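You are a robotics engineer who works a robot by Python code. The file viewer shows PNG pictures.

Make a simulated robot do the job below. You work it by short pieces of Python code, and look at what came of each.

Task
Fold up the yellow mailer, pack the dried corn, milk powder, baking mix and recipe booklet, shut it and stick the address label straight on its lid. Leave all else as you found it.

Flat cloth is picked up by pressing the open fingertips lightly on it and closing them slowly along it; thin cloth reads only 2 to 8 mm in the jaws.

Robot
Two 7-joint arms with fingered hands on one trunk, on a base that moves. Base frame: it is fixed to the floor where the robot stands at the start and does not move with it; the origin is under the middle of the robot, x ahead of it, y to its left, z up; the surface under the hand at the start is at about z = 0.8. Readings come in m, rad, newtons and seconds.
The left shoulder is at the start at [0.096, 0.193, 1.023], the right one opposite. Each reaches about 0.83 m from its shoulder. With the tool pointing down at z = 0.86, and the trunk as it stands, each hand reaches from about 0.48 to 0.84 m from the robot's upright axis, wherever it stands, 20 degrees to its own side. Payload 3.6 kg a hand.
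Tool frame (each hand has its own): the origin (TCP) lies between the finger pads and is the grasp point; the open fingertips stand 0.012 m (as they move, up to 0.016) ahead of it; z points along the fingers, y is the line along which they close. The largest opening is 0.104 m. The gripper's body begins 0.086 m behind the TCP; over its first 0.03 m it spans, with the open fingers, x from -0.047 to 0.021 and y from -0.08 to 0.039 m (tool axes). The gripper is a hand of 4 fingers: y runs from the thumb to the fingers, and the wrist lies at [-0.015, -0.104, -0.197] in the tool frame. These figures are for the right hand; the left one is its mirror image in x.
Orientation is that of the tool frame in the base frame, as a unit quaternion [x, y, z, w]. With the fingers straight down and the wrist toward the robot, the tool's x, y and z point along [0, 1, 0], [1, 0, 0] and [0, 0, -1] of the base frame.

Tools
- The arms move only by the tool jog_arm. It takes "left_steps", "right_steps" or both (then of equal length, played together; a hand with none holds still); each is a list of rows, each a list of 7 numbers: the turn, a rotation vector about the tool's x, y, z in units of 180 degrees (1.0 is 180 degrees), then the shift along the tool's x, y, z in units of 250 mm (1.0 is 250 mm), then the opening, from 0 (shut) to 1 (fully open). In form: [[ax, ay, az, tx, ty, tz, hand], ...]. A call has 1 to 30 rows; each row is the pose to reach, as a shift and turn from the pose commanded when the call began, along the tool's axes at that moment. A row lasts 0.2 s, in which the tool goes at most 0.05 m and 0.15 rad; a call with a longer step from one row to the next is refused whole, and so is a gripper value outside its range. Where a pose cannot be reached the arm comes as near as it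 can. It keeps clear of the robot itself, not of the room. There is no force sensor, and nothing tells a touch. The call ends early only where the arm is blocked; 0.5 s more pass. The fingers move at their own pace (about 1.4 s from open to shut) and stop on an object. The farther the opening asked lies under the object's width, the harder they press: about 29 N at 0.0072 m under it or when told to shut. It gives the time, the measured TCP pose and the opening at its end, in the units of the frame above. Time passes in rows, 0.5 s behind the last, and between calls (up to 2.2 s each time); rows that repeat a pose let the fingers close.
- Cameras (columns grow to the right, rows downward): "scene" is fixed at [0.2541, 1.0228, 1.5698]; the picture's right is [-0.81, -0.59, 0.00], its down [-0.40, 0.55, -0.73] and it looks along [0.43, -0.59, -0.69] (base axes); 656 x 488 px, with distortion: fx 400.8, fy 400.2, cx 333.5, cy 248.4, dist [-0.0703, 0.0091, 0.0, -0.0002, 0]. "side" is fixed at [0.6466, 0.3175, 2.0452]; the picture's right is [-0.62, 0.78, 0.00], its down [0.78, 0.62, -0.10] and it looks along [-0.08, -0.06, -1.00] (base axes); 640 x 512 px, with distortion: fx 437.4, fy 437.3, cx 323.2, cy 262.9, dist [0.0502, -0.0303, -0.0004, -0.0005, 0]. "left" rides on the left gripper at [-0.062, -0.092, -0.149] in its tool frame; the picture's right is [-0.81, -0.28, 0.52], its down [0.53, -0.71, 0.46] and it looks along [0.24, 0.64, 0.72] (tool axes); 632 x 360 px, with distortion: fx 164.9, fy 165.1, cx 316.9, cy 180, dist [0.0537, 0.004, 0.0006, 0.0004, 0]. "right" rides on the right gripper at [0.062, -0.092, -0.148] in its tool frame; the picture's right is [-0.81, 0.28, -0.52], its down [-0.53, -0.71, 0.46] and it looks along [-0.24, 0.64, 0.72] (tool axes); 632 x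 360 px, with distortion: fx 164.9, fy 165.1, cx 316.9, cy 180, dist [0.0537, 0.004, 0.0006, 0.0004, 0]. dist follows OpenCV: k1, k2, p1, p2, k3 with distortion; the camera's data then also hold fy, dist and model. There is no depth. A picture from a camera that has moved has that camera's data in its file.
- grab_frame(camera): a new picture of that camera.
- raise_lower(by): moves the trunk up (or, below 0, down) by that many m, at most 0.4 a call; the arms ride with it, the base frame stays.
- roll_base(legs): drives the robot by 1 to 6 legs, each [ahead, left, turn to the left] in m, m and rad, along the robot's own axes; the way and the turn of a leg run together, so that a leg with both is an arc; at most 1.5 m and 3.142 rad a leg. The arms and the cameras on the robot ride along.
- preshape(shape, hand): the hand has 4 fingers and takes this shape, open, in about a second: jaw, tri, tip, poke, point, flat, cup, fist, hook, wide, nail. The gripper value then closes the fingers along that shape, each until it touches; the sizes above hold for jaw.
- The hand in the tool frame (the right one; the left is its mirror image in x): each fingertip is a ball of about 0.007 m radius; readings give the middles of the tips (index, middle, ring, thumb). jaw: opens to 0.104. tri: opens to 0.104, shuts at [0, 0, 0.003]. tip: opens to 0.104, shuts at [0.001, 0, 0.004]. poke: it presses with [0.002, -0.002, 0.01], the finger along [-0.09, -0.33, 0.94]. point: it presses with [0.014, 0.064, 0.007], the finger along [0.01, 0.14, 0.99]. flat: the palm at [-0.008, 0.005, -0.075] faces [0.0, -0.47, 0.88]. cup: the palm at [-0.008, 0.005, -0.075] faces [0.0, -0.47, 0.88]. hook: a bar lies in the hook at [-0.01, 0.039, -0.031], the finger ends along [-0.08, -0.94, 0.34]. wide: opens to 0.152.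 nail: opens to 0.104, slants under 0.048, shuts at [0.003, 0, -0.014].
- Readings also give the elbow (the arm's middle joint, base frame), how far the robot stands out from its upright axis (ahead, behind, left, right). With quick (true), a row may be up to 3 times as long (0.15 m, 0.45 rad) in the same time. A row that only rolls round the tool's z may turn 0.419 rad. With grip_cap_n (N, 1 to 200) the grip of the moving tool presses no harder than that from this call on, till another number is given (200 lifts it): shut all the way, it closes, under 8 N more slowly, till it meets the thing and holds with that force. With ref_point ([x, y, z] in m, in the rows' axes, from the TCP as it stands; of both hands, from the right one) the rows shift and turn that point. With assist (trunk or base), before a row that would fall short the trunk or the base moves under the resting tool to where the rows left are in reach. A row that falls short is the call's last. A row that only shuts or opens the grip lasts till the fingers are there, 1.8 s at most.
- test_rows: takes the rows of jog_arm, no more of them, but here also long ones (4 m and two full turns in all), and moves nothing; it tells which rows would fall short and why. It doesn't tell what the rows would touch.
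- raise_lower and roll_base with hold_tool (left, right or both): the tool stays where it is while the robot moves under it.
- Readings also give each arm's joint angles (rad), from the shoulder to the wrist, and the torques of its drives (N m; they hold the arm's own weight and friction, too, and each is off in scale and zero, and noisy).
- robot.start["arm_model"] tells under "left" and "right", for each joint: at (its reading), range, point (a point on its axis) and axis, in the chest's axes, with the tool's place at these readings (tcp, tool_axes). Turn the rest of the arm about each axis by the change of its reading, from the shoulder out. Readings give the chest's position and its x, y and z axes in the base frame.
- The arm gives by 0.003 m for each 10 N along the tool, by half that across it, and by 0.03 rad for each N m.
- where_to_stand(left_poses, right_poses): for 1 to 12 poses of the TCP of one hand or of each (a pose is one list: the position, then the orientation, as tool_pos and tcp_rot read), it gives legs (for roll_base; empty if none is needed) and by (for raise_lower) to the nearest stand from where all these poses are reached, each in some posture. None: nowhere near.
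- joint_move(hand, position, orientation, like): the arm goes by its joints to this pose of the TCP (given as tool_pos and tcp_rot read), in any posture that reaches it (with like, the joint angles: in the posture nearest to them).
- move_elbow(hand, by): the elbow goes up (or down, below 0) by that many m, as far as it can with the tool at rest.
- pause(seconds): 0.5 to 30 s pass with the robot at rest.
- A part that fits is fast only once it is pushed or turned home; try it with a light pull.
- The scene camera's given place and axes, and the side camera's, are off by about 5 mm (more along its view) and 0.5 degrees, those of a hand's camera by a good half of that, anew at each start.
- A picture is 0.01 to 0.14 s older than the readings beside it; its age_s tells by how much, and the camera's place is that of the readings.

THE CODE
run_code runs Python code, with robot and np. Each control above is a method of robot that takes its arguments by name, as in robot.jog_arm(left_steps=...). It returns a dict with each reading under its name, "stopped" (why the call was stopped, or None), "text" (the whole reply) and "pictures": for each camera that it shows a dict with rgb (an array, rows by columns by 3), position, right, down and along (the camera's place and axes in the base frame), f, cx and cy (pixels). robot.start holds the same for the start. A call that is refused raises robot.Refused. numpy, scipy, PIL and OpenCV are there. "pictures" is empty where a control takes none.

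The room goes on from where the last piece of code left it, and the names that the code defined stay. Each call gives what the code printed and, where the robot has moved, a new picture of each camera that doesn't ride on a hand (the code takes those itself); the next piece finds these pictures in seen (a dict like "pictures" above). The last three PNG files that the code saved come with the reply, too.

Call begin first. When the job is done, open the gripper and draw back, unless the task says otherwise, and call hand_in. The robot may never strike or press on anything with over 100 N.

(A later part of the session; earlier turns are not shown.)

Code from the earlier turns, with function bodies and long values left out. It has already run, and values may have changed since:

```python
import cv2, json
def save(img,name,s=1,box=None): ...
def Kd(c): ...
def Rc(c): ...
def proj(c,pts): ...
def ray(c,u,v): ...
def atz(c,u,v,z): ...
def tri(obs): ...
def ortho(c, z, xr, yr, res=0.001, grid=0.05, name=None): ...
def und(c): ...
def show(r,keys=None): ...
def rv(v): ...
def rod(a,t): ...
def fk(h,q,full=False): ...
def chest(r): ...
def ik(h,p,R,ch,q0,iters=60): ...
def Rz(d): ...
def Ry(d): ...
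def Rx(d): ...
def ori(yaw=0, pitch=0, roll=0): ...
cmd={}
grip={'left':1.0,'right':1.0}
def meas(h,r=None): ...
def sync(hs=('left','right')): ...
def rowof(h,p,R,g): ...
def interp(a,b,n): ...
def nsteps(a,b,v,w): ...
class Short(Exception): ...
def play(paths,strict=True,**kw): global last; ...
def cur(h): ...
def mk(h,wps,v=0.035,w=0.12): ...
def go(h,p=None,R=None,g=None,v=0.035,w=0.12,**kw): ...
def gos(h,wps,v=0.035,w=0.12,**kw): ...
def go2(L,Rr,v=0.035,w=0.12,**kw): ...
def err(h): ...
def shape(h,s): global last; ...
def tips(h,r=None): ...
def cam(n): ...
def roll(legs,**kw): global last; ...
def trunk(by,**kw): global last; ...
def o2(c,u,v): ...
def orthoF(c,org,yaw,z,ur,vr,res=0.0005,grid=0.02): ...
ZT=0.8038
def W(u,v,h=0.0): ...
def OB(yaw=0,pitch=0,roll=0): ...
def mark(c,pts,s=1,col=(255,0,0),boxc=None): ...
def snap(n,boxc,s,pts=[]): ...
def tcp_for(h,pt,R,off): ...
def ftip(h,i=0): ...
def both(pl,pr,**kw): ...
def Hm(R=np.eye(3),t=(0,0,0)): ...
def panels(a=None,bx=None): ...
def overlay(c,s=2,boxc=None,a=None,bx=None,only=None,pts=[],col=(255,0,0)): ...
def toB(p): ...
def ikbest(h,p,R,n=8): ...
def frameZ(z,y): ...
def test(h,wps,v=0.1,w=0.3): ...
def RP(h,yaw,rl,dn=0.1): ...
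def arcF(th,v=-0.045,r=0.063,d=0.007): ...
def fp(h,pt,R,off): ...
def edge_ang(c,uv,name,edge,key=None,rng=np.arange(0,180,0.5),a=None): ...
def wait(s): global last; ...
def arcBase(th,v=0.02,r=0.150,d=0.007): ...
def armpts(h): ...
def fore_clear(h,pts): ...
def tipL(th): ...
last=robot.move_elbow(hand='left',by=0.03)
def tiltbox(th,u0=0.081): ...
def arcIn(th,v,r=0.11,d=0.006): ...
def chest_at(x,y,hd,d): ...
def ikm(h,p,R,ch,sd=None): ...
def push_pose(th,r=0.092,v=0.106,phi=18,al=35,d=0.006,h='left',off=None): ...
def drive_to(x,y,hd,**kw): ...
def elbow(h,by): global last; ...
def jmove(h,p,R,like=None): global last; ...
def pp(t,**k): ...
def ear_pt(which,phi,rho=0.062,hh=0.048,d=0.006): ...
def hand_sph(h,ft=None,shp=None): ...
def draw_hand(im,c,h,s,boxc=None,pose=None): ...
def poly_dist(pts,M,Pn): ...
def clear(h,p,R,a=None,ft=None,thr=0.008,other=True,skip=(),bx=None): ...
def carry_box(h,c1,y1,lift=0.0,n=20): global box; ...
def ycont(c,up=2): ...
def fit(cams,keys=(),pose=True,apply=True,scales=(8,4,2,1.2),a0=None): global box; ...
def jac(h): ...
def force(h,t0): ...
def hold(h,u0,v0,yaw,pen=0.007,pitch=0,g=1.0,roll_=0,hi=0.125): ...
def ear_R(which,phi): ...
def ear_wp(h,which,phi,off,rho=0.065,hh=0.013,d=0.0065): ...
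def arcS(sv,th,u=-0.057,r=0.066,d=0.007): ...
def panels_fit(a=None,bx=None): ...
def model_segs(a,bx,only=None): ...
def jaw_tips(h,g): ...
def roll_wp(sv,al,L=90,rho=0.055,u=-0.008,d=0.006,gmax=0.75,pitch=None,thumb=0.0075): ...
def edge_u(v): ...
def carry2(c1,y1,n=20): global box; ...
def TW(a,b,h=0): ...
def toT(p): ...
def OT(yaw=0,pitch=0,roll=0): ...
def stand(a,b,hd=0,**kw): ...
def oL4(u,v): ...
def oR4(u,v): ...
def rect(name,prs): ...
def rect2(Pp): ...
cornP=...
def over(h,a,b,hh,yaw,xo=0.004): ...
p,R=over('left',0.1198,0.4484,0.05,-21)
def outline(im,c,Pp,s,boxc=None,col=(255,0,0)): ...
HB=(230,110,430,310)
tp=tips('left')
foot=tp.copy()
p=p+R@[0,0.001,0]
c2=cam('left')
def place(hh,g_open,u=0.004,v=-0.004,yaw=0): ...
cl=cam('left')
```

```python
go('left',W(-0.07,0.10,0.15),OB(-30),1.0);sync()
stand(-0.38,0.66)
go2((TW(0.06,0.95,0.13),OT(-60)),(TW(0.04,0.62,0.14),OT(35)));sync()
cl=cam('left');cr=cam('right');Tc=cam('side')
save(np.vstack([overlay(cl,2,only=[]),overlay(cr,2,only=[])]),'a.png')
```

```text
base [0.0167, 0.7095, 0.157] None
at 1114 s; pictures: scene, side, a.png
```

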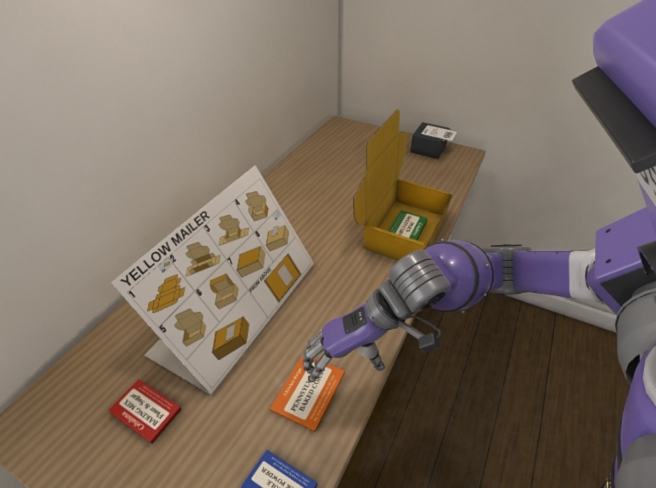

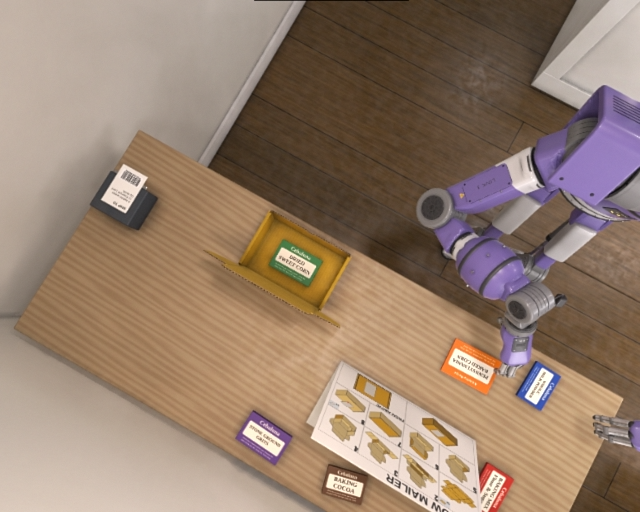

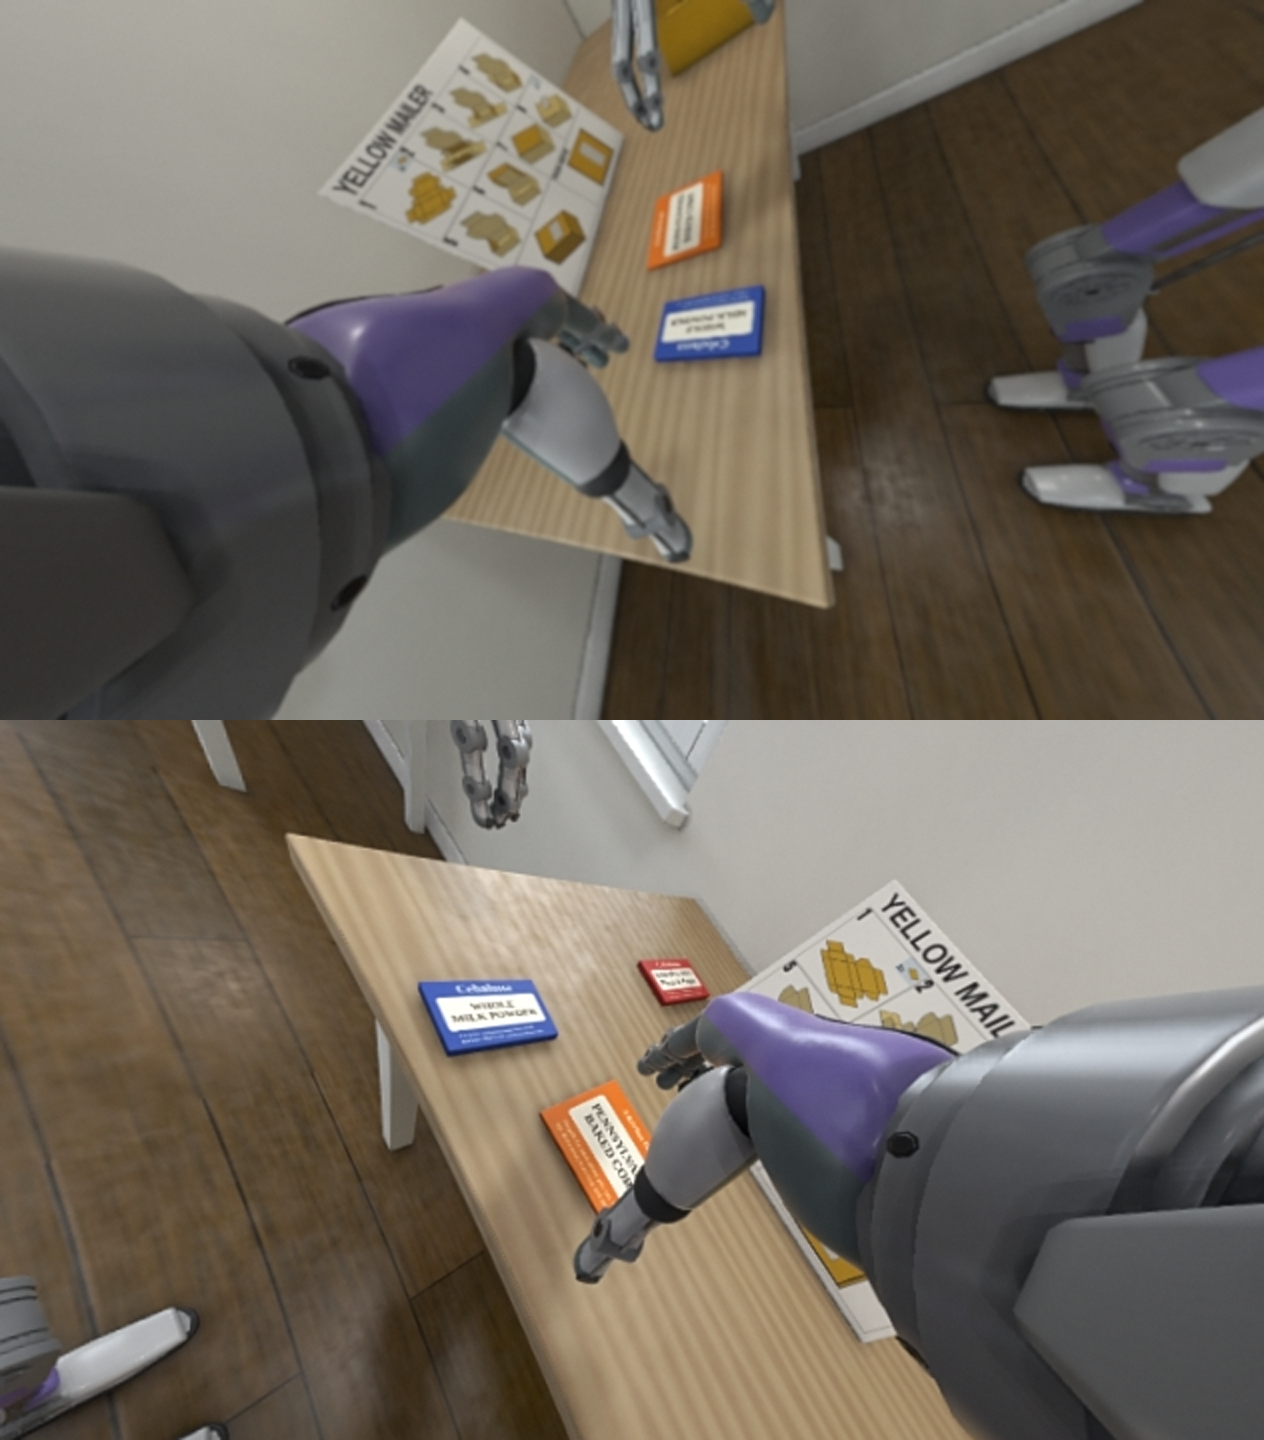

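```python
show(last)
cl=cam('left'); cr=cam('right')
save(cl['rgb'],'cl.png',2); save(cr['rgb'],'cr.png',2)
```

```text
left [0.4144 1.053  0.9343] [0.945 0.328 0.001 0.001] w 0.1019 q [ 0.85  1.17 -0.48  1.85  1.62 -1.15 -0.68] elb [0.08 1.2  1.11]
right [0.4445 0.7231 0.9428] [0.393 0.919 0.    0.   ] w 0.1018 q [ 1.01  0.6  -0.77  2.25  0.67 -1.52  0.48] elb [0.3  0.4  1.01]
chest [0.0525, 0.7158, 1.227] 23.2 trav [-0.449, 0.087] base [0.0167, 0.7093, 0.157] stop None
at 1114 s; pictures: cl.png, cr.png
```

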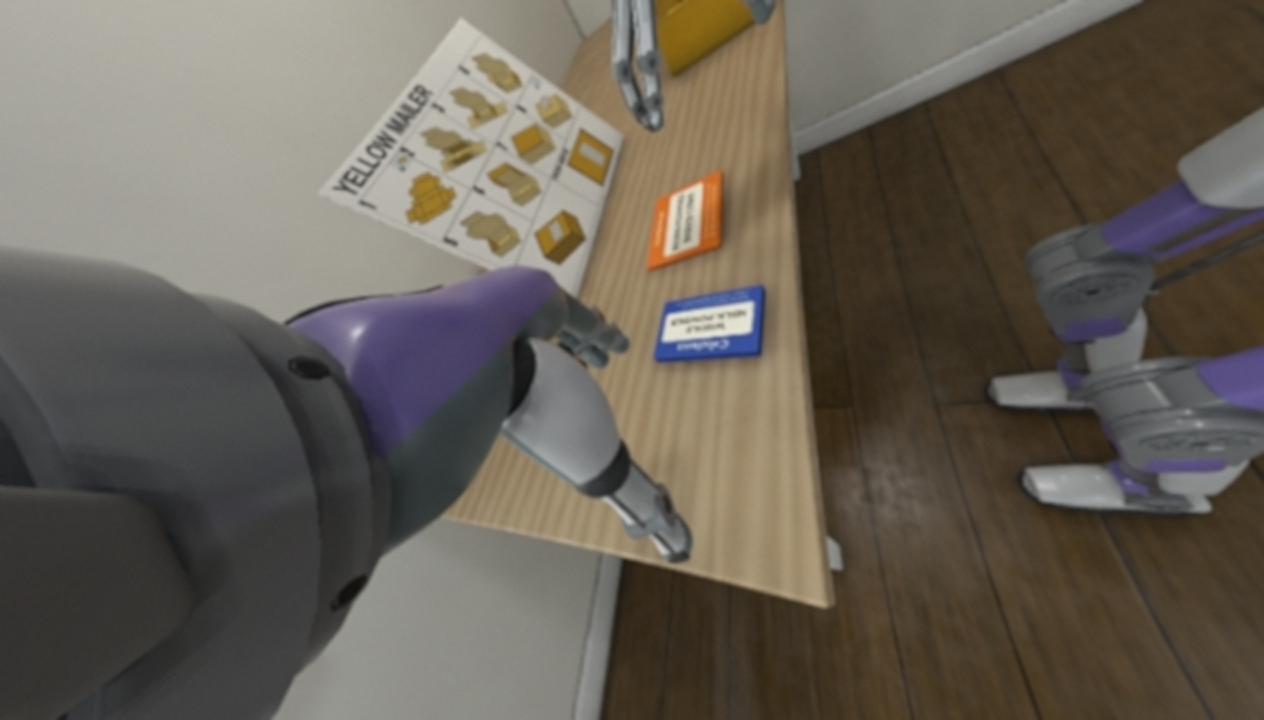

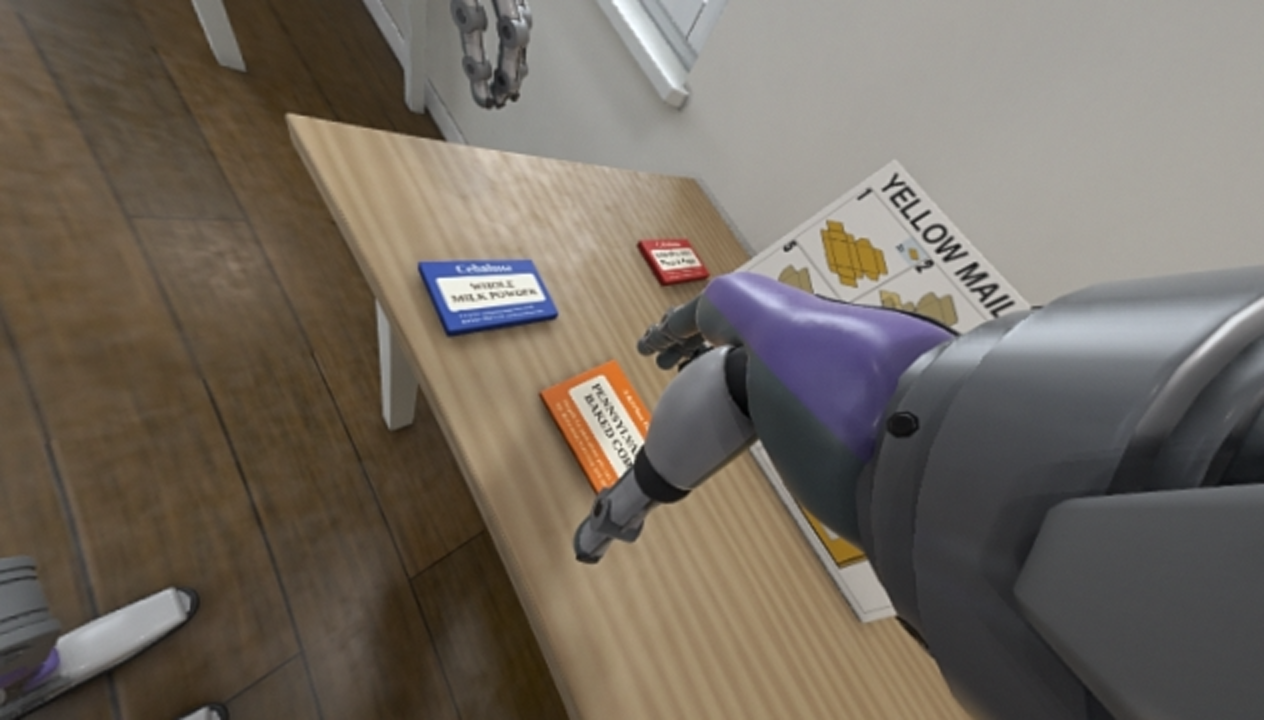

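```python
save(cl['rgb'],'a.png',10,(320,135,390,190)); save(cr['rgb'],'b.png',10,(203,123,285,175)); save(cr['rgb'],'c.png',12,(310,110,365,150))
```

```text
at 1114 s; pictures: a.png, b.png, c.png
```

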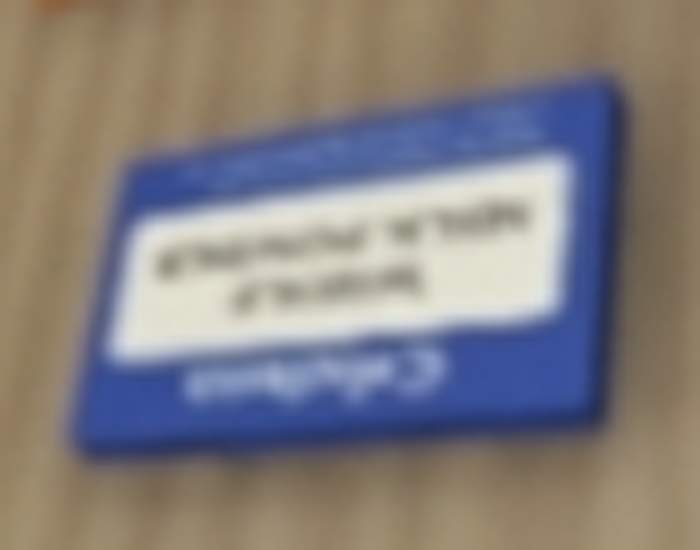

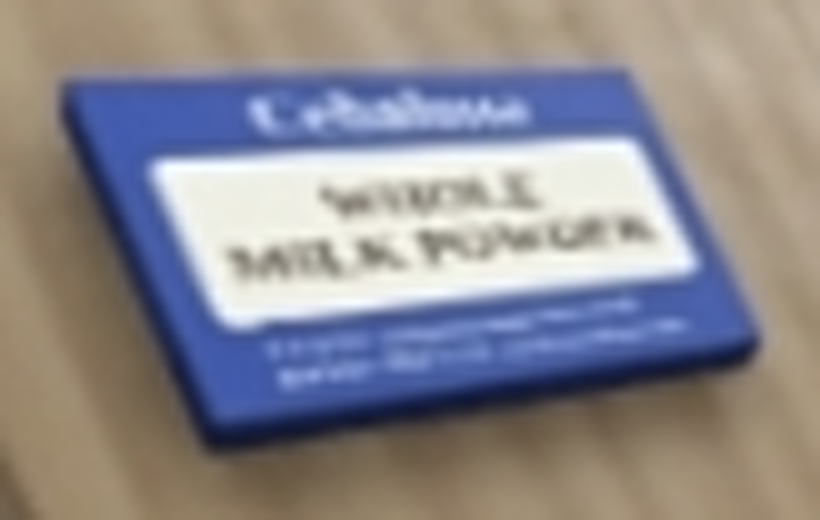

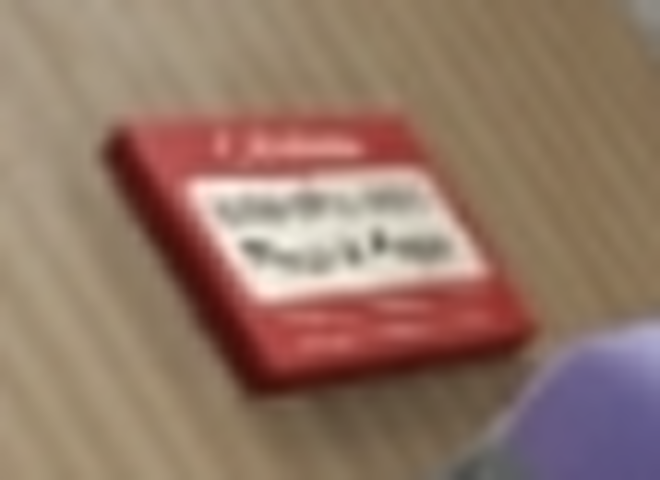

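```python
def px(c,U,V,s,o): return (c,o[0]+(U+.5)/s-.5,o[1]+(V+.5)/s-.5)
oa=(320,135);ob=(203,123);oc=(310,110)
milkP=rect('milk',[(px(cl,613,72,10,oa),px(cr,212,428,10,ob)),(px(cl,124,160,10,oa),px(cr,762,340,10,ob)),(px(cl,70,444,10,oa),px(cr,628,68,10,ob)),(px(cl,590,410,10,oa),px(cr,64,78,10,ob))])
for z in [0.010,0.013]:
    rect2(np.array([atz(*px(cr,U,V,10,ob),ZT+z) for U,V in [(212,428),(762,340),(628,68),(64,78)]]))
    rect2(np.array([atz(*px(cl,U,V,10,oa),ZT+z) for U,V in [(613,72),(124,160),(70,444),(590,410)]]))
for z in [0.013,0.018,0.022]:
    rect2(np.array([atz(*px(cr,U,V,12,oc),ZT+z) for U,V in [(275,362),(538,325),(405,108),(118,118)]]))
print(last['text'])
```

```text
milk [0.0206 0.7675 0.0108] [array([ 0.9, -0. ]), array([ 1. , -0.3])]
milk [0.1284 0.7623 0.0117] [array([0.9, 0.2]), array([ 0.9, -0.4])]
milk [0.1334 0.836  0.0099] [array([0.4, 0.1]), array([ 0.4, -0.2])]
milk [0.0255 0.8423 0.0093] [array([0.6, 0. ]), array([ 0.6, -0.1])]
centre [0.077  0.802  0.0104] len 0.108 0.0744 yaws (table) -3.1 86.2
centre [0.0757 0.8019 0.01  ] len 0.1079 0.0735 yaws (table) -3.0 86.0
centre [0.0788 0.801  0.01  ] len 0.1091 0.0762 yaws (table) -3.6 87.6
centre [0.0741 0.7999 0.013 ] len 0.1067 0.0727 yaws (table) -3.0 86.0
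centre [0.0775 0.8032 0.013 ] len 0.1079 0.0754 yaws (table) -3.6 87.6
centre [0.3803 0.8139 0.013 ] len 0.118 0.0768 yaws (table) -1.5 87.8
centre [0.3722 0.8103 0.018 ] len 0.1159 0.0755 yaws (table) -1.5 87.8
centre [0.3657 0.8075 0.022 ] len 0.1142 0.0743 yaws (table) -1.5 87.8
clock: 1114.3
left_tool_pos: [0.4144, 1.053, 0.9343]
left_tcp_rot: [0.945, 0.328, 0.001, 0.001]
left_width: 0.1019
left_shape: jaw
left_fingertips: [[-0.006, 0.0577, 0.0029], [0.0112, 0.0587, 0.0033], [0.0267, 0.0595, 0.0005], [0.0002, -0.0593, 0.0022]]
left_joint angles: [0.853, 1.171, -0.475, 1.852, 1.62, -1.15, -0.681]
left_joint torques: [9.24, 10.41, 6.45, 1.37, 0.55, 0.52, 0.08]
left_elbow: [0.0755, 1.2003, 1.1113]
right_tool_pos: [0.4445, 0.7231, 0.9428]
right_tcp_rot: [0.393, 0.919, 0.0, 0.0]
right_width: 0.1018
right_shape: jaw
right_fingertips: [[0.0062, 0.0592, 0.0028], [-0.011, 0.0592, 0.0039], [-0.0265, 0.0604, 0.0018], [-0.0004, -0.0585, 0.0024]]
right_joint angles: [1.012, 0.604, -0.766, 2.251, 0.672, -1.524, 0.485]
right_joint torques: [15.6, 1.55, 6.92, 5.05, -0.35, 0.39, 0.01]
right_elbow: [0.2959, 0.3966, 1.0104]
left joints allow a turn about the tool's z of: [2.618, -1.92]
right joints allow a turn about the tool's z of: [0.698, -3.665]
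trunk travel left (down, up): [-0.449, 0.087]
robot x, y, heading: [0.0167, 0.7093, 0.157]
stands out: [0.514, 0.26, 0.549, 0.428]
chest position: [0.0525, 0.7158, 1.227]
chest axes: [[0.9078, 0.1424, -0.3945], [-0.155, 0.9879, -0.0001], [0.3897, 0.0612, 0.9189]]
at 1114 s; pictures: none, as the robot has not moved
```

```python
for g in [1,0.9,0.8,0.7,0.6,0.5]: print(g,np.round(jaw_tips('left',g),4).tolist())
sync(['left','right'])
go('right',TW(0.0,0.42,0.19),OT(45),v=0.035)
p,R=over('left',0.077,0.802,0.08,-93.3)
p2,_=over('left',0.077,0.802,0.013,-93.3)
test('left',[(p,R,None),(p2,R,None)])
go('left',p,R);show(last);print(err('left'))
cl=cam('left')
im=cv2.resize(cl['rgb'],None,fx=2,fy=2,interpolation=cv2.INTER_CUBIC);outline(im,cl,milkP,2);save(im,'a.png')
```

```text
1 [[-0.006, 0.0585, 0.004], [0.011, 0.0595, 0.004], [0.0275, 0.0595, 0.0], [0.0, -0.059, 0.003]]
0.9 [[-0.006, 0.0533, 0.004], [0.011, 0.0543, 0.004], [0.0275, 0.0543, 0.0], [0.0, -0.0538, 0.003]]
0.8 [[-0.006, 0.0481, 0.004], [0.011, 0.0491, 0.004], [0.0275, 0.0491, 0.0], [0.0, -0.0486, 0.003]]
0.7 [[-0.006, 0.0429, 0.004], [0.011, 0.0439, 0.004], [0.0275, 0.0439, 0.0], [0.0, -0.0434, 0.003]]
0.6 [[-0.006, 0.0377, 0.004], [0.011, 0.0387, 0.004], [0.0275, 0.0387, 0.0], [0.0, -0.0382, 0.003]]
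0.5 [[-0.006, 0.0325, 0.004], [0.011, 0.0335, 0.004], [0.0275, 0.0335, 0.0], [0.0, -0.033, 0.003]]
3 every row is in reach
left fingertips at the last pose, as now bent (base frame): [[0.448, 0.851, 0.813], [0.465, 0.852, 0.812], [0.481, 0.853, 0.815], [0.442, 0.968, 0.814]]
left [0.4478 0.909  0.8847] [ 0.999  0.048 -0.003 -0.001] w 0.1019 q [ 1.11  0.71 -0.75  1.66  1.5  -1.41 -1.  ] elb [0.19 1.12 1.04]
right [0.43   0.5173 0.9931] [ 0.315  0.949 -0.001  0.001] w 0.1018 q [ 0.43  1.64 -0.17  2.3   1.56 -0.77 -0.06] elb [0.18 0.22 1.24]
chest [0.0529, 0.7153, 1.227] 23.2 trav [-0.449, 0.087] base [0.0167, 0.7093, 0.157] stop None
(array([-0.5,  0.4,  0.9]), array([0.1, 0.3, 0.3]))
at 1117 s; pictures: scene, side, a.png
```

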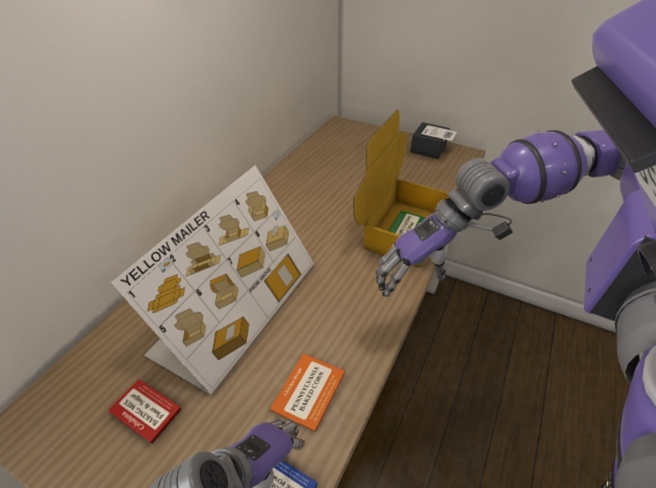

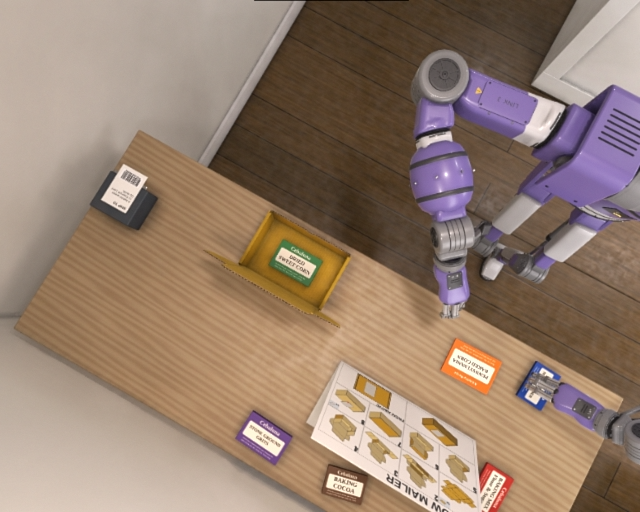

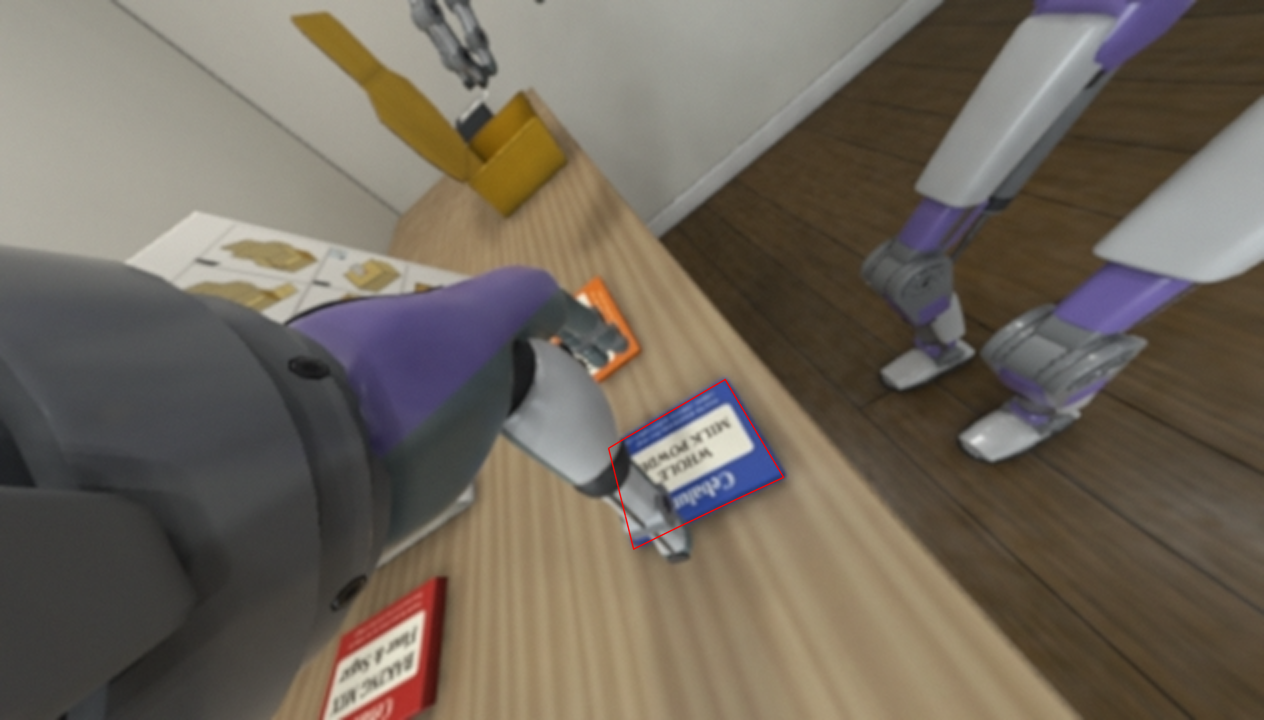

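```python
cl_mix=cl
p,R=over('left',0.077,0.802,0.03,-93.3)
go('left',p,R,g=0.95,v=0.02);t0=last['left_joint torques']
p,R=over('left',0.077,0.802,0.0125,-93.3)
go('left',p,R,v=0.005);print(err('left'),force('left',t0),tips('left')[:,2]-ZT)
go('left',g=0,grip_cap_n=15);go('left',g=0);print(last['left_width'],last['left_fingertips'],err('left'),tips('left')[:,2]-ZT)
p,R=over('left',0.077,0.802,0.04,-93.3)
go('left',p,R,v=0.006);print(last['left_width'])
cl=cam('left');save(cl['rgb'],'a.png',2)
```

```text
(array([ 1.3,  1.9, -1. ]), array([-0. ,  0.3,  0.4])) [ 0.6 -1.   0.3] [0.00782079 0.00721967 0.00921897 0.00951382]
0.0726 [[-0.0067, 0.0405, 0.0044], [0.0113, 0.0421, 0.0045], [0.0277, 0.0411, -0.0004], [-0.0015, -0.0423, 0.0027]] (array([ 1.3,  1.9, -0.5]), array([-0. ,  0.3,  0.4])) [0.00762832 0.00742    0.01222195 0.00932147]
0.0725
at 1123 s; pictures: scene, side, a.png
```

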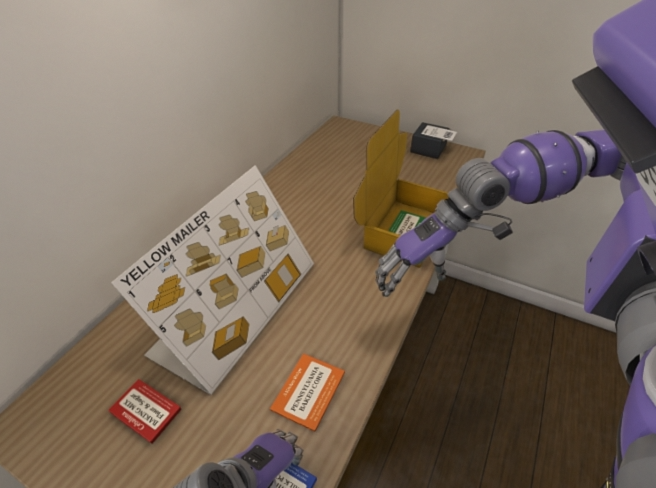

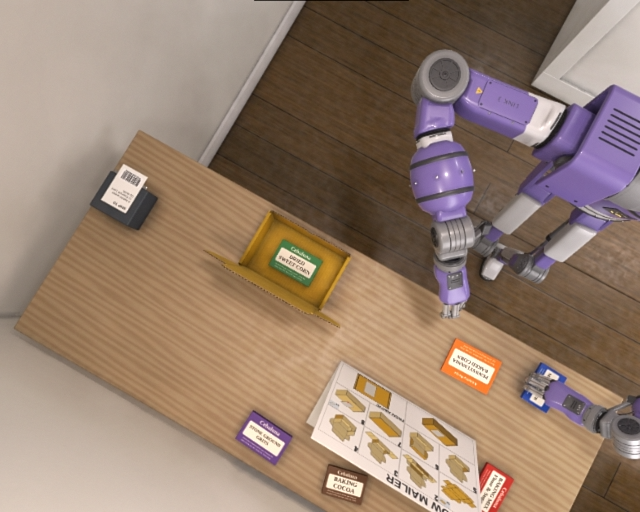

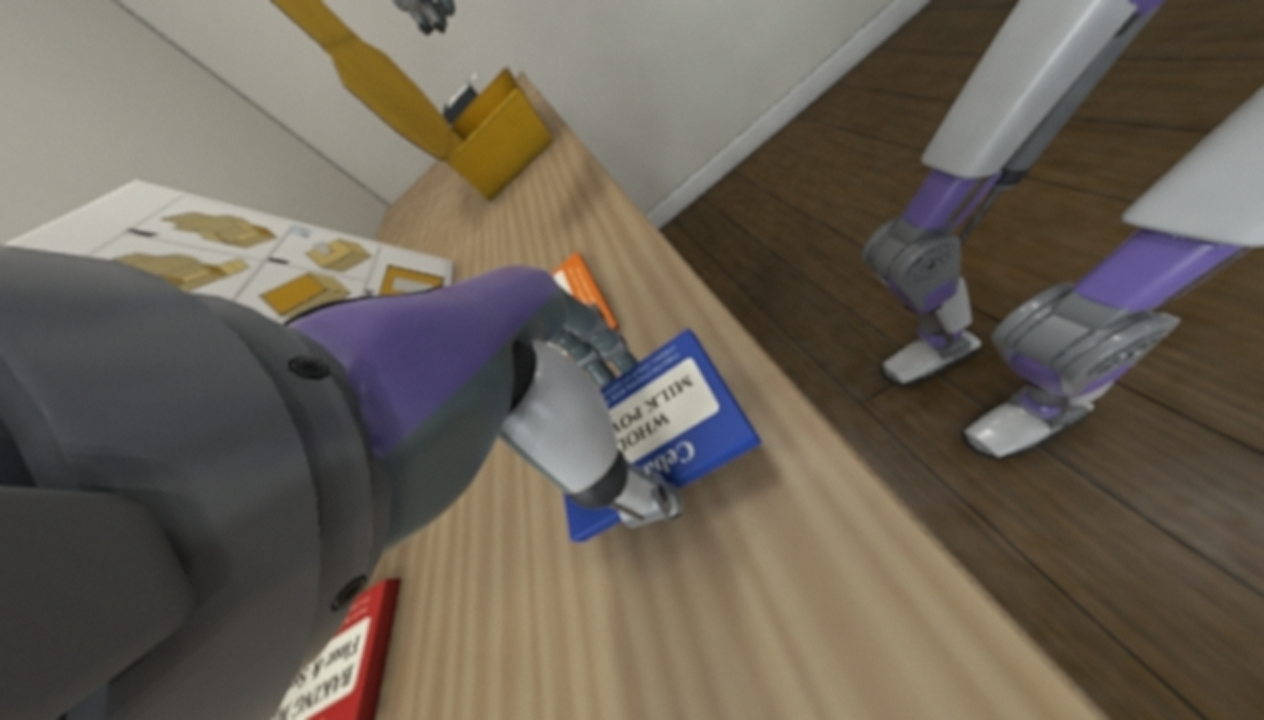

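```python
im=cv2.resize(cl['rgb'][130:300,250:420],None,fx=5,fy=5,interpolation=cv2.INTER_CUBIC)
outline(im,cl,milkP+[0,0,0.0275],5,(250,130));outline(im,cl,milkP,5,(250,130),(0,255,0));save(im,'a.png')
cr=cam('right');save(cr['rgb'],'b.png',2)
```

```text
at 1123 s; pictures: a.png, b.png
```

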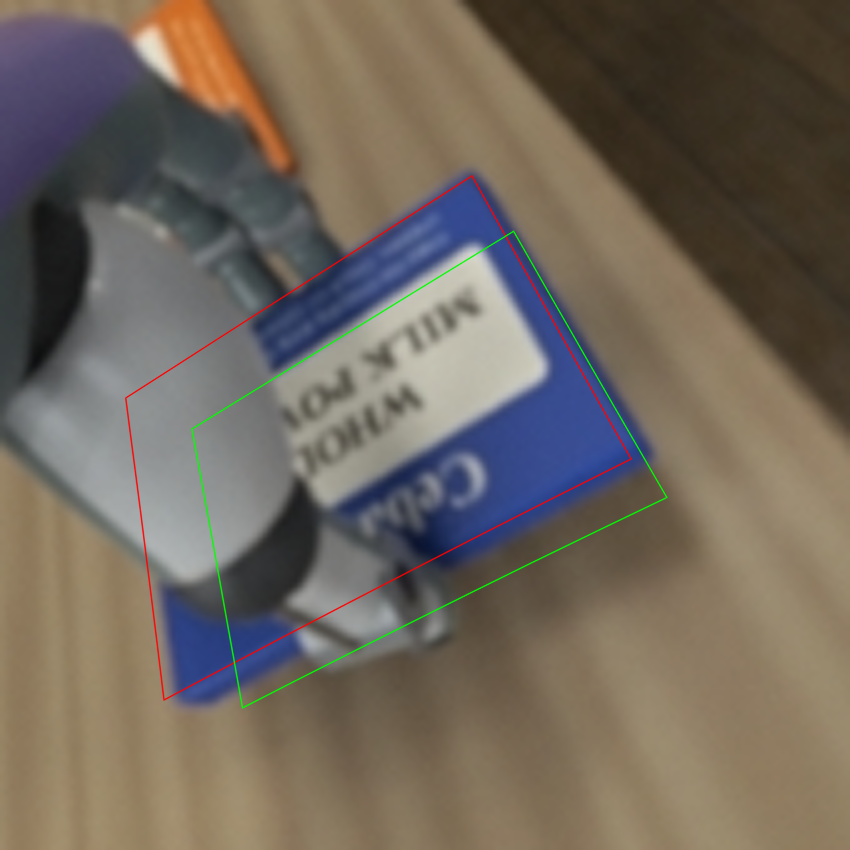

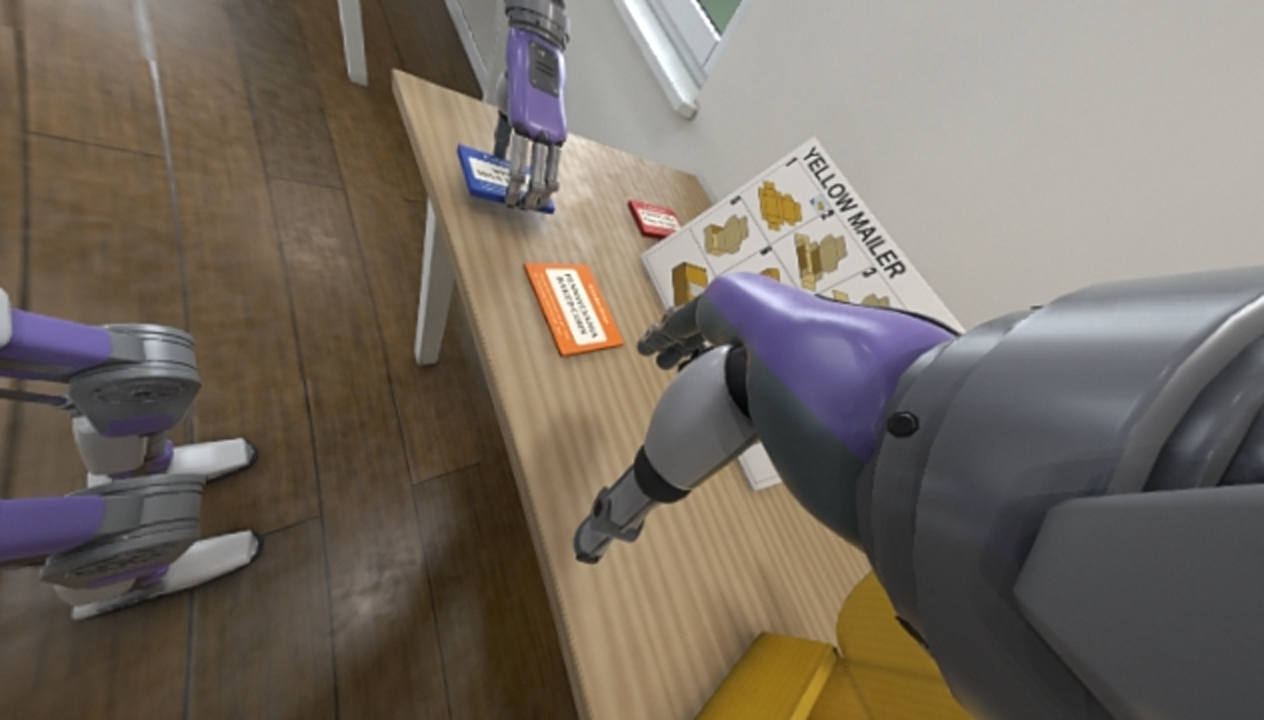

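```python
p,R=over('left',0.06,0.802,0.14,-93.3)
go('left',p,R,v=0.015)
go('left',TW(0.07,0.77,0.14),OT(-15),v=0.02,w=0.08);print(last['left_width'])
elbow('right',-0.12)
show(last);print(last['stands out'])
stand(-0.39,-0.03);show(last);print(last['left_width'],last['stands out'])
sync(['right'])
cl=cam('left');save(cl['rgb'],'a.png',2)
```

```text
0.073
right elbow [0.178, 0.2214, 1.2388] [0.398, 1.632, -0.152, 2.299, 1.545, -0.768, -0.066] None
left [0.4515 0.8766 0.9433] [ 0.744  0.668  0.    -0.001] w 0.0723 q [ 1.01  0.65 -0.75  2.22  0.54 -1.59  0.73] elb [0.18 1.1  1.02]
right [0.4309 0.5168 0.9946] [0.314 0.949 0.    0.004] w 0.1018 q [ 0.4   1.63 -0.15  2.3   1.54 -0.77 -0.07] elb [0.18 0.22 1.24]
chest [0.0513, 0.7156, 1.2303] 23.0 trav [-0.449, 0.087] base [0.0168, 0.7093, 0.157] stop None
[0.531, 0.26, 0.44, 0.573]
base [0.108, 0.0188, 0.154] None
left [0.5446 0.1834 0.942 ] [ 0.746  0.666 -0.002 -0.001] w 0.071 q [ 1.02  0.65 -0.74  2.22  0.55 -1.6   0.73] elb [0.28 0.41 1.02]
right [ 0.5222 -0.1763  0.9928] [ 0.317  0.948 -0.001  0.   ] w 0.1018 q [ 0.4   1.66 -0.15  2.3   1.56 -0.75 -0.06] elb [ 0.27 -0.47  1.24]
chest [0.1451, 0.0233, 1.2289] 23.3 trav [-0.449, 0.087] base [0.108, 0.0188, 0.154] stop None
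0.071 [0.531, 0.26, 0.44, 0.574]
at 1138 s; pictures: scene, side, a.png
```

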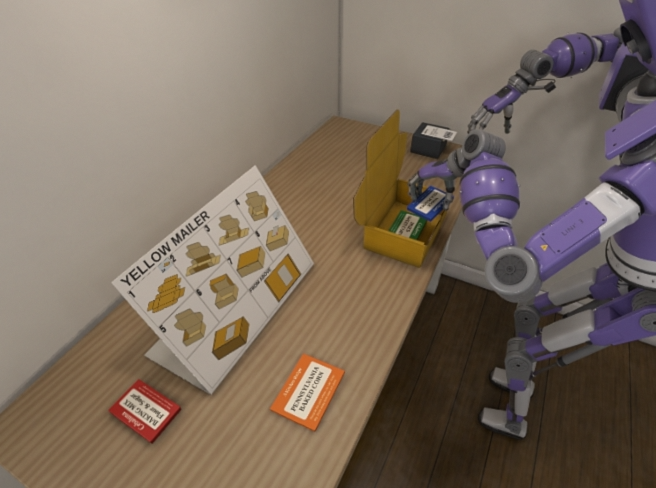

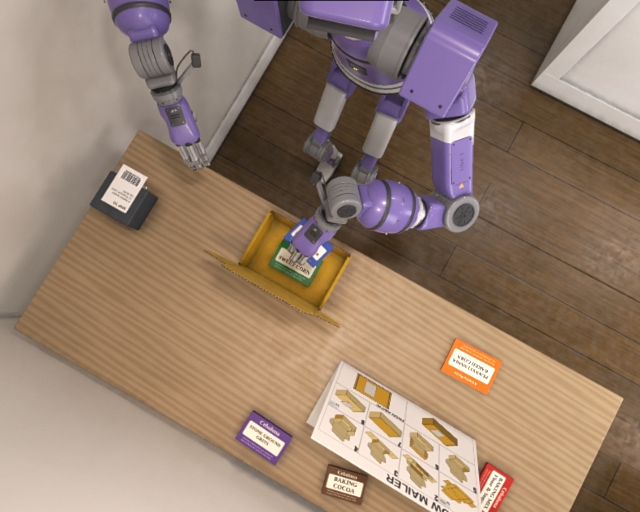

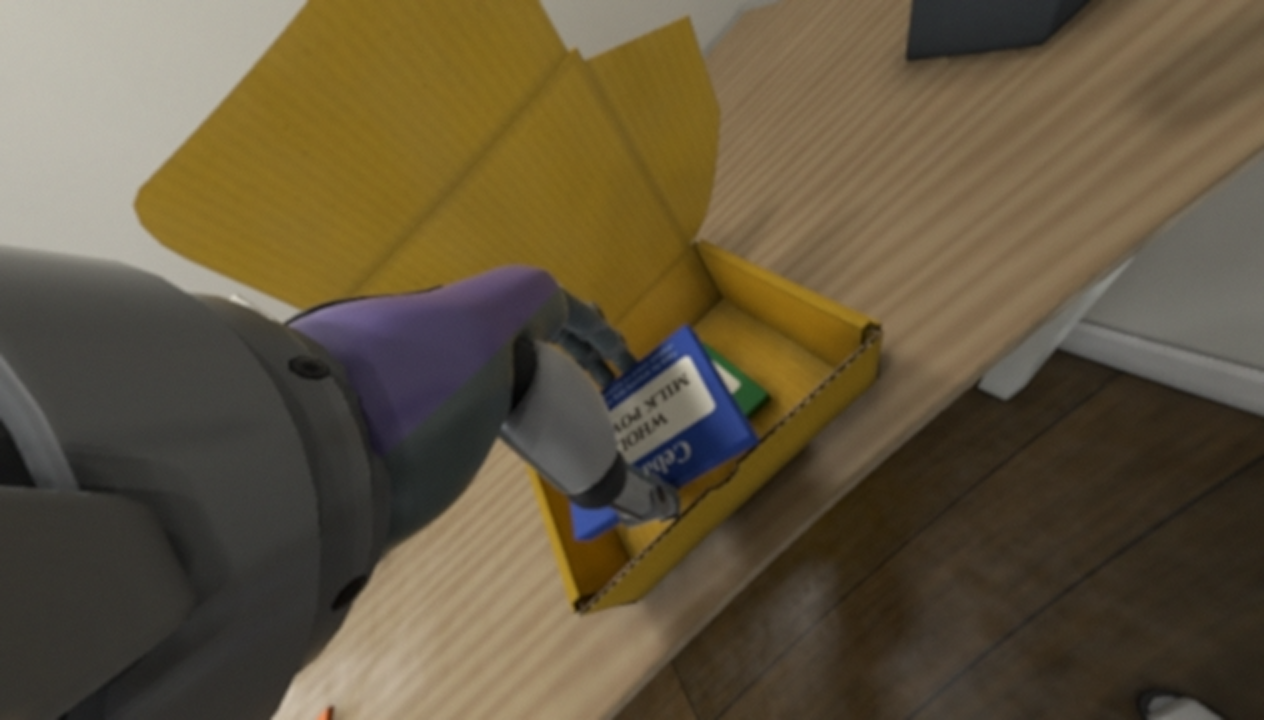

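```python
sync(['left']);grip['left']=0
place(0.0265,0.88)
show(last)
cl=cam('left');save(cl['rgb'],'a.png',3,HB)
```

```text
(array([1.7, 0.3, 0.7]), array([0.2, 0.1, 0.1])) []
(array([ 2.4, -1.6,  3.8]), array([ 0.5, -0.9,  0.1])) [-2.7  1.2 -8.4] [0.02649924 0.02701677 0.0309384  0.02700496]
0.0927
left [0.5868 0.1715 0.9457] [ 0.649  0.761  0.002 -0.001] w 0.0927 q [ 1.1   0.46 -0.79  2.07  0.35 -1.75  0.9 ] elb [0.31 0.37 1.01]
right [ 0.5222 -0.175   0.9933] [ 0.317  0.948 -0.001  0.   ] w 0.1018 q [ 0.4   1.65 -0.15  2.3   1.56 -0.76 -0.06] elb [ 0.27 -0.47  1.24]
chest [0.1463, 0.0228, 1.2286] 23.3 trav [-0.449, 0.087] base [0.1079, 0.0191, 0.154] stop None
at 1147 s; pictures: scene, side, a.png
```

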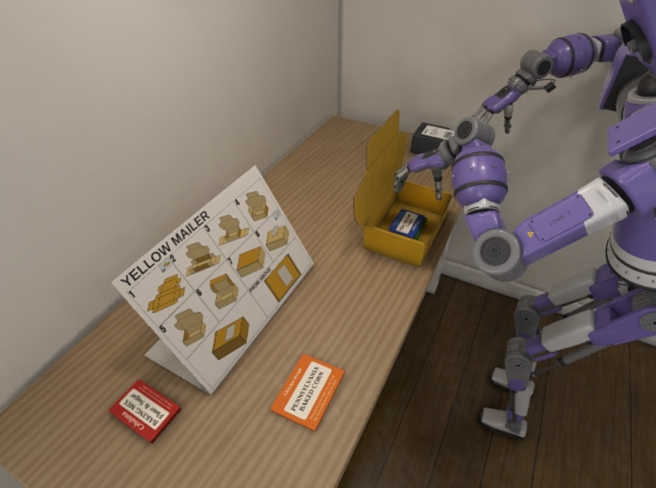

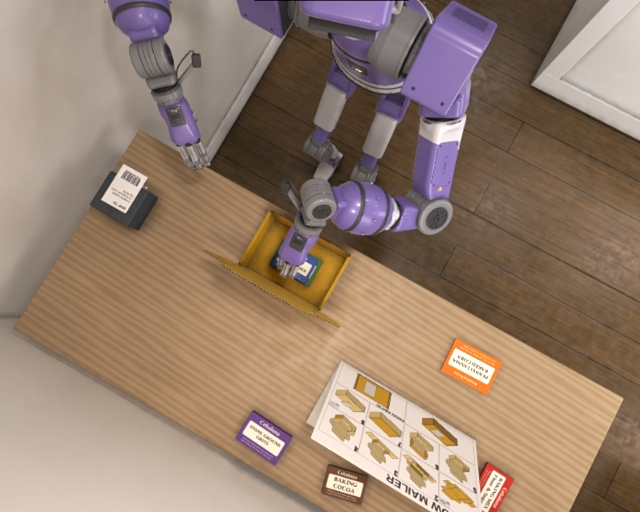

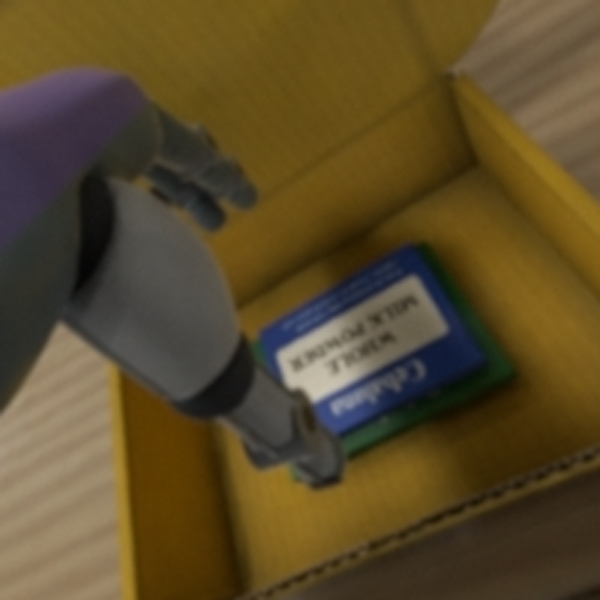

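```python
go('left',TW(0.05,0.10,0.15),OT(-15),g=1,v=0.03)
p,R=over('left',0.375,0.811,0.013,-91.5)
for a in [-0.38,-0.34,-0.30]:
  for b in [0.60,0.68,0.76]:
    for d in [0.2,0.1,0.0]:
        s=TW(a,b);r=ikm('left',p,R,chest_at(s[0],s[1],8.5,d));print(a,b,d,r)
```

```text
-0.38 0.6 0.2 (-1.42, array([ 1.65,  0.19, -1.67,  0.03, -0.65,  1.35,  1.22]), array([-0.14,  0.81,  0.33]))
-0.38 0.6 0.1 (-0.86, array([ 1.95,  0.41, -1.48,  0.49, -1.03,  1.28,  1.51]), array([-0.11,  0.79,  0.26]))
-0.38 0.6 0.0 (-0.73, array([ 2.28,  0.39, -1.94,  0.46, -0.54,  1.41,  1.5 ]), array([-0.08,  0.79,  0.21]))
-0.38 0.68 0.2 (-1.35, array([ 1.66,  0.11, -1.76,  0.08, -0.58,  1.27,  1.31]), array([-0.14,  0.86,  0.33]))
-0.38 0.68 0.1 (-0.91, array([ 1.99,  0.13, -1.95,  0.15, -0.46,  1.37,  1.43]), array([-0.1 ,  0.87,  0.28]))
-0.38 0.68 0.0 (-0.68, array([ 2.21,  0.07, -2.56,  0.03,  0.09,  1.56,  1.48]), array([-0.08,  0.85,  0.23]))
-0.38 0.76 0.2 (-1.34, array([ 1.7 ,  0.12, -1.87,  0.33, -0.52,  1.09,  1.46]), array([-0.14,  0.86,  0.31]))
-0.38 0.76 0.1 (-0.89, array([ 2.11,  0.03, -2.53,  0.33,  0.07,  1.21,  1.49]), array([-0.1 ,  0.86,  0.25]))
-0.38 0.76 0.0 (-0.66, array([ 2.35,  0.03, -2.56,  0.35,  0.1 ,  1.32,  1.56]), array([-0.08,  0.86,  0.2 ]))
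-0.34 0.6 0.2 (-1.09, array([ 1.58,  0.34, -1.23,  0.4 ,  1.93, -1.33, -1.72]), array([-0.1 ,  0.77,  0.32]))
-0.34 0.6 0.1 (-0.62, array([ 1.9 ,  0.35, -1.18,  0.38,  1.85, -1.49, -1.65]), array([-0.06,  0.78,  0.27]))
-0.34 0.6 0.0 (-0.38, array([ 2.35,  0.35, -2.35,  0.46, -0.17,  1.42,  1.42]), array([-0.05,  0.79,  0.21]))
-0.34 0.68 0.2 (-0.96, array([ 1.61,  0.13, -1.26,  0.17, -1.2 ,  1.26,  1.38]), array([-0.11,  0.87,  0.31]))
-0.34 0.68 0.1 (-0.54, array([ 1.96,  0.08, -1.38,  0.03,  2.05, -1.47, -1.73]), array([-0.06,  0.85,  0.26]))
-0.34 0.68 0.0 (-0.31, array([ 2.34,  0.16, -2.56,  0.35,  0.06,  1.42,  1.47]), array([-0.04,  0.82,  0.19]))
-0.34 0.76 0.2 (-0.88, array([ 1.74,  0.16, -2.  ,  0.48, -0.51,  0.95,  1.51]), array([-0.1 ,  0.88,  0.32]))
-0.34 0.76 0.1 (-0.54, array([ 2.  , -0.04, -2.57,  0.09,  0.09,  1.35,  1.49]), array([-0.06,  0.89,  0.29]))
-0.34 0.76 0.0 (-0.3, array([ 2.22, -0.05, -2.56,  0.03,  0.08,  1.51,  1.59]), array([-0.04,  0.89,  0.23]))
-0.3 0.6 0.2 (-0.62, array([ 1.56,  0.4 , -1.25,  0.49,  1.91, -1.24, -1.71]), array([-0.06,  0.79,  0.32]))
-0.3 0.6 0.1 (-0.26, array([ 1.85,  0.35, -0.95,  0.39,  1.62, -1.55, -1.65]), array([-0.02,  0.78,  0.27]))
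-0.3 0.6 0.0 (-0.02, array([ 2.14,  0.28, -0.93,  0.19,  1.59, -1.69, -1.66]), array([-0.01,  0.8 ,  0.21]))
-0.3 0.68 0.2 (-0.65, array([ 1.57,  0.25, -1.27,  0.42,  1.92, -1.26, -1.64]), array([-0.06,  0.82,  0.32]))
-0.3 0.68 0.1 (-0.16, array([ 1.89,  0.25, -1.21,  0.41,  1.86, -1.42, -1.54]), array([-0.02,  0.82,  0.26]))
-0.3 0.68 0.0 (0.49, array([ 2.15,  0.32, -1.36,  0.52,  2.01, -1.5 , -1.41]), array([-0.01,  0.88,  0.2 ]))
-0.3 0.76 0.2 (-0.6, array([ 1.71,  0.15, -1.93,  0.46, -0.57,  1.03,  1.52]), array([-0.06,  0.87,  0.31]))
-0.3 0.76 0.1 (-0.16, array([ 2.11,  0.04, -2.56,  0.38,  0.08,  1.21,  1.48]), array([-0.02,  0.87,  0.25]))
-0.3 0.76 0.0 (0.5, array([ 2.15,  0.19, -1.39,  0.53,  2.01, -1.42, -1.3 ]), array([-0.  ,  0.92,  0.2 ]))
at 1148 s; pictures: scene, side
```

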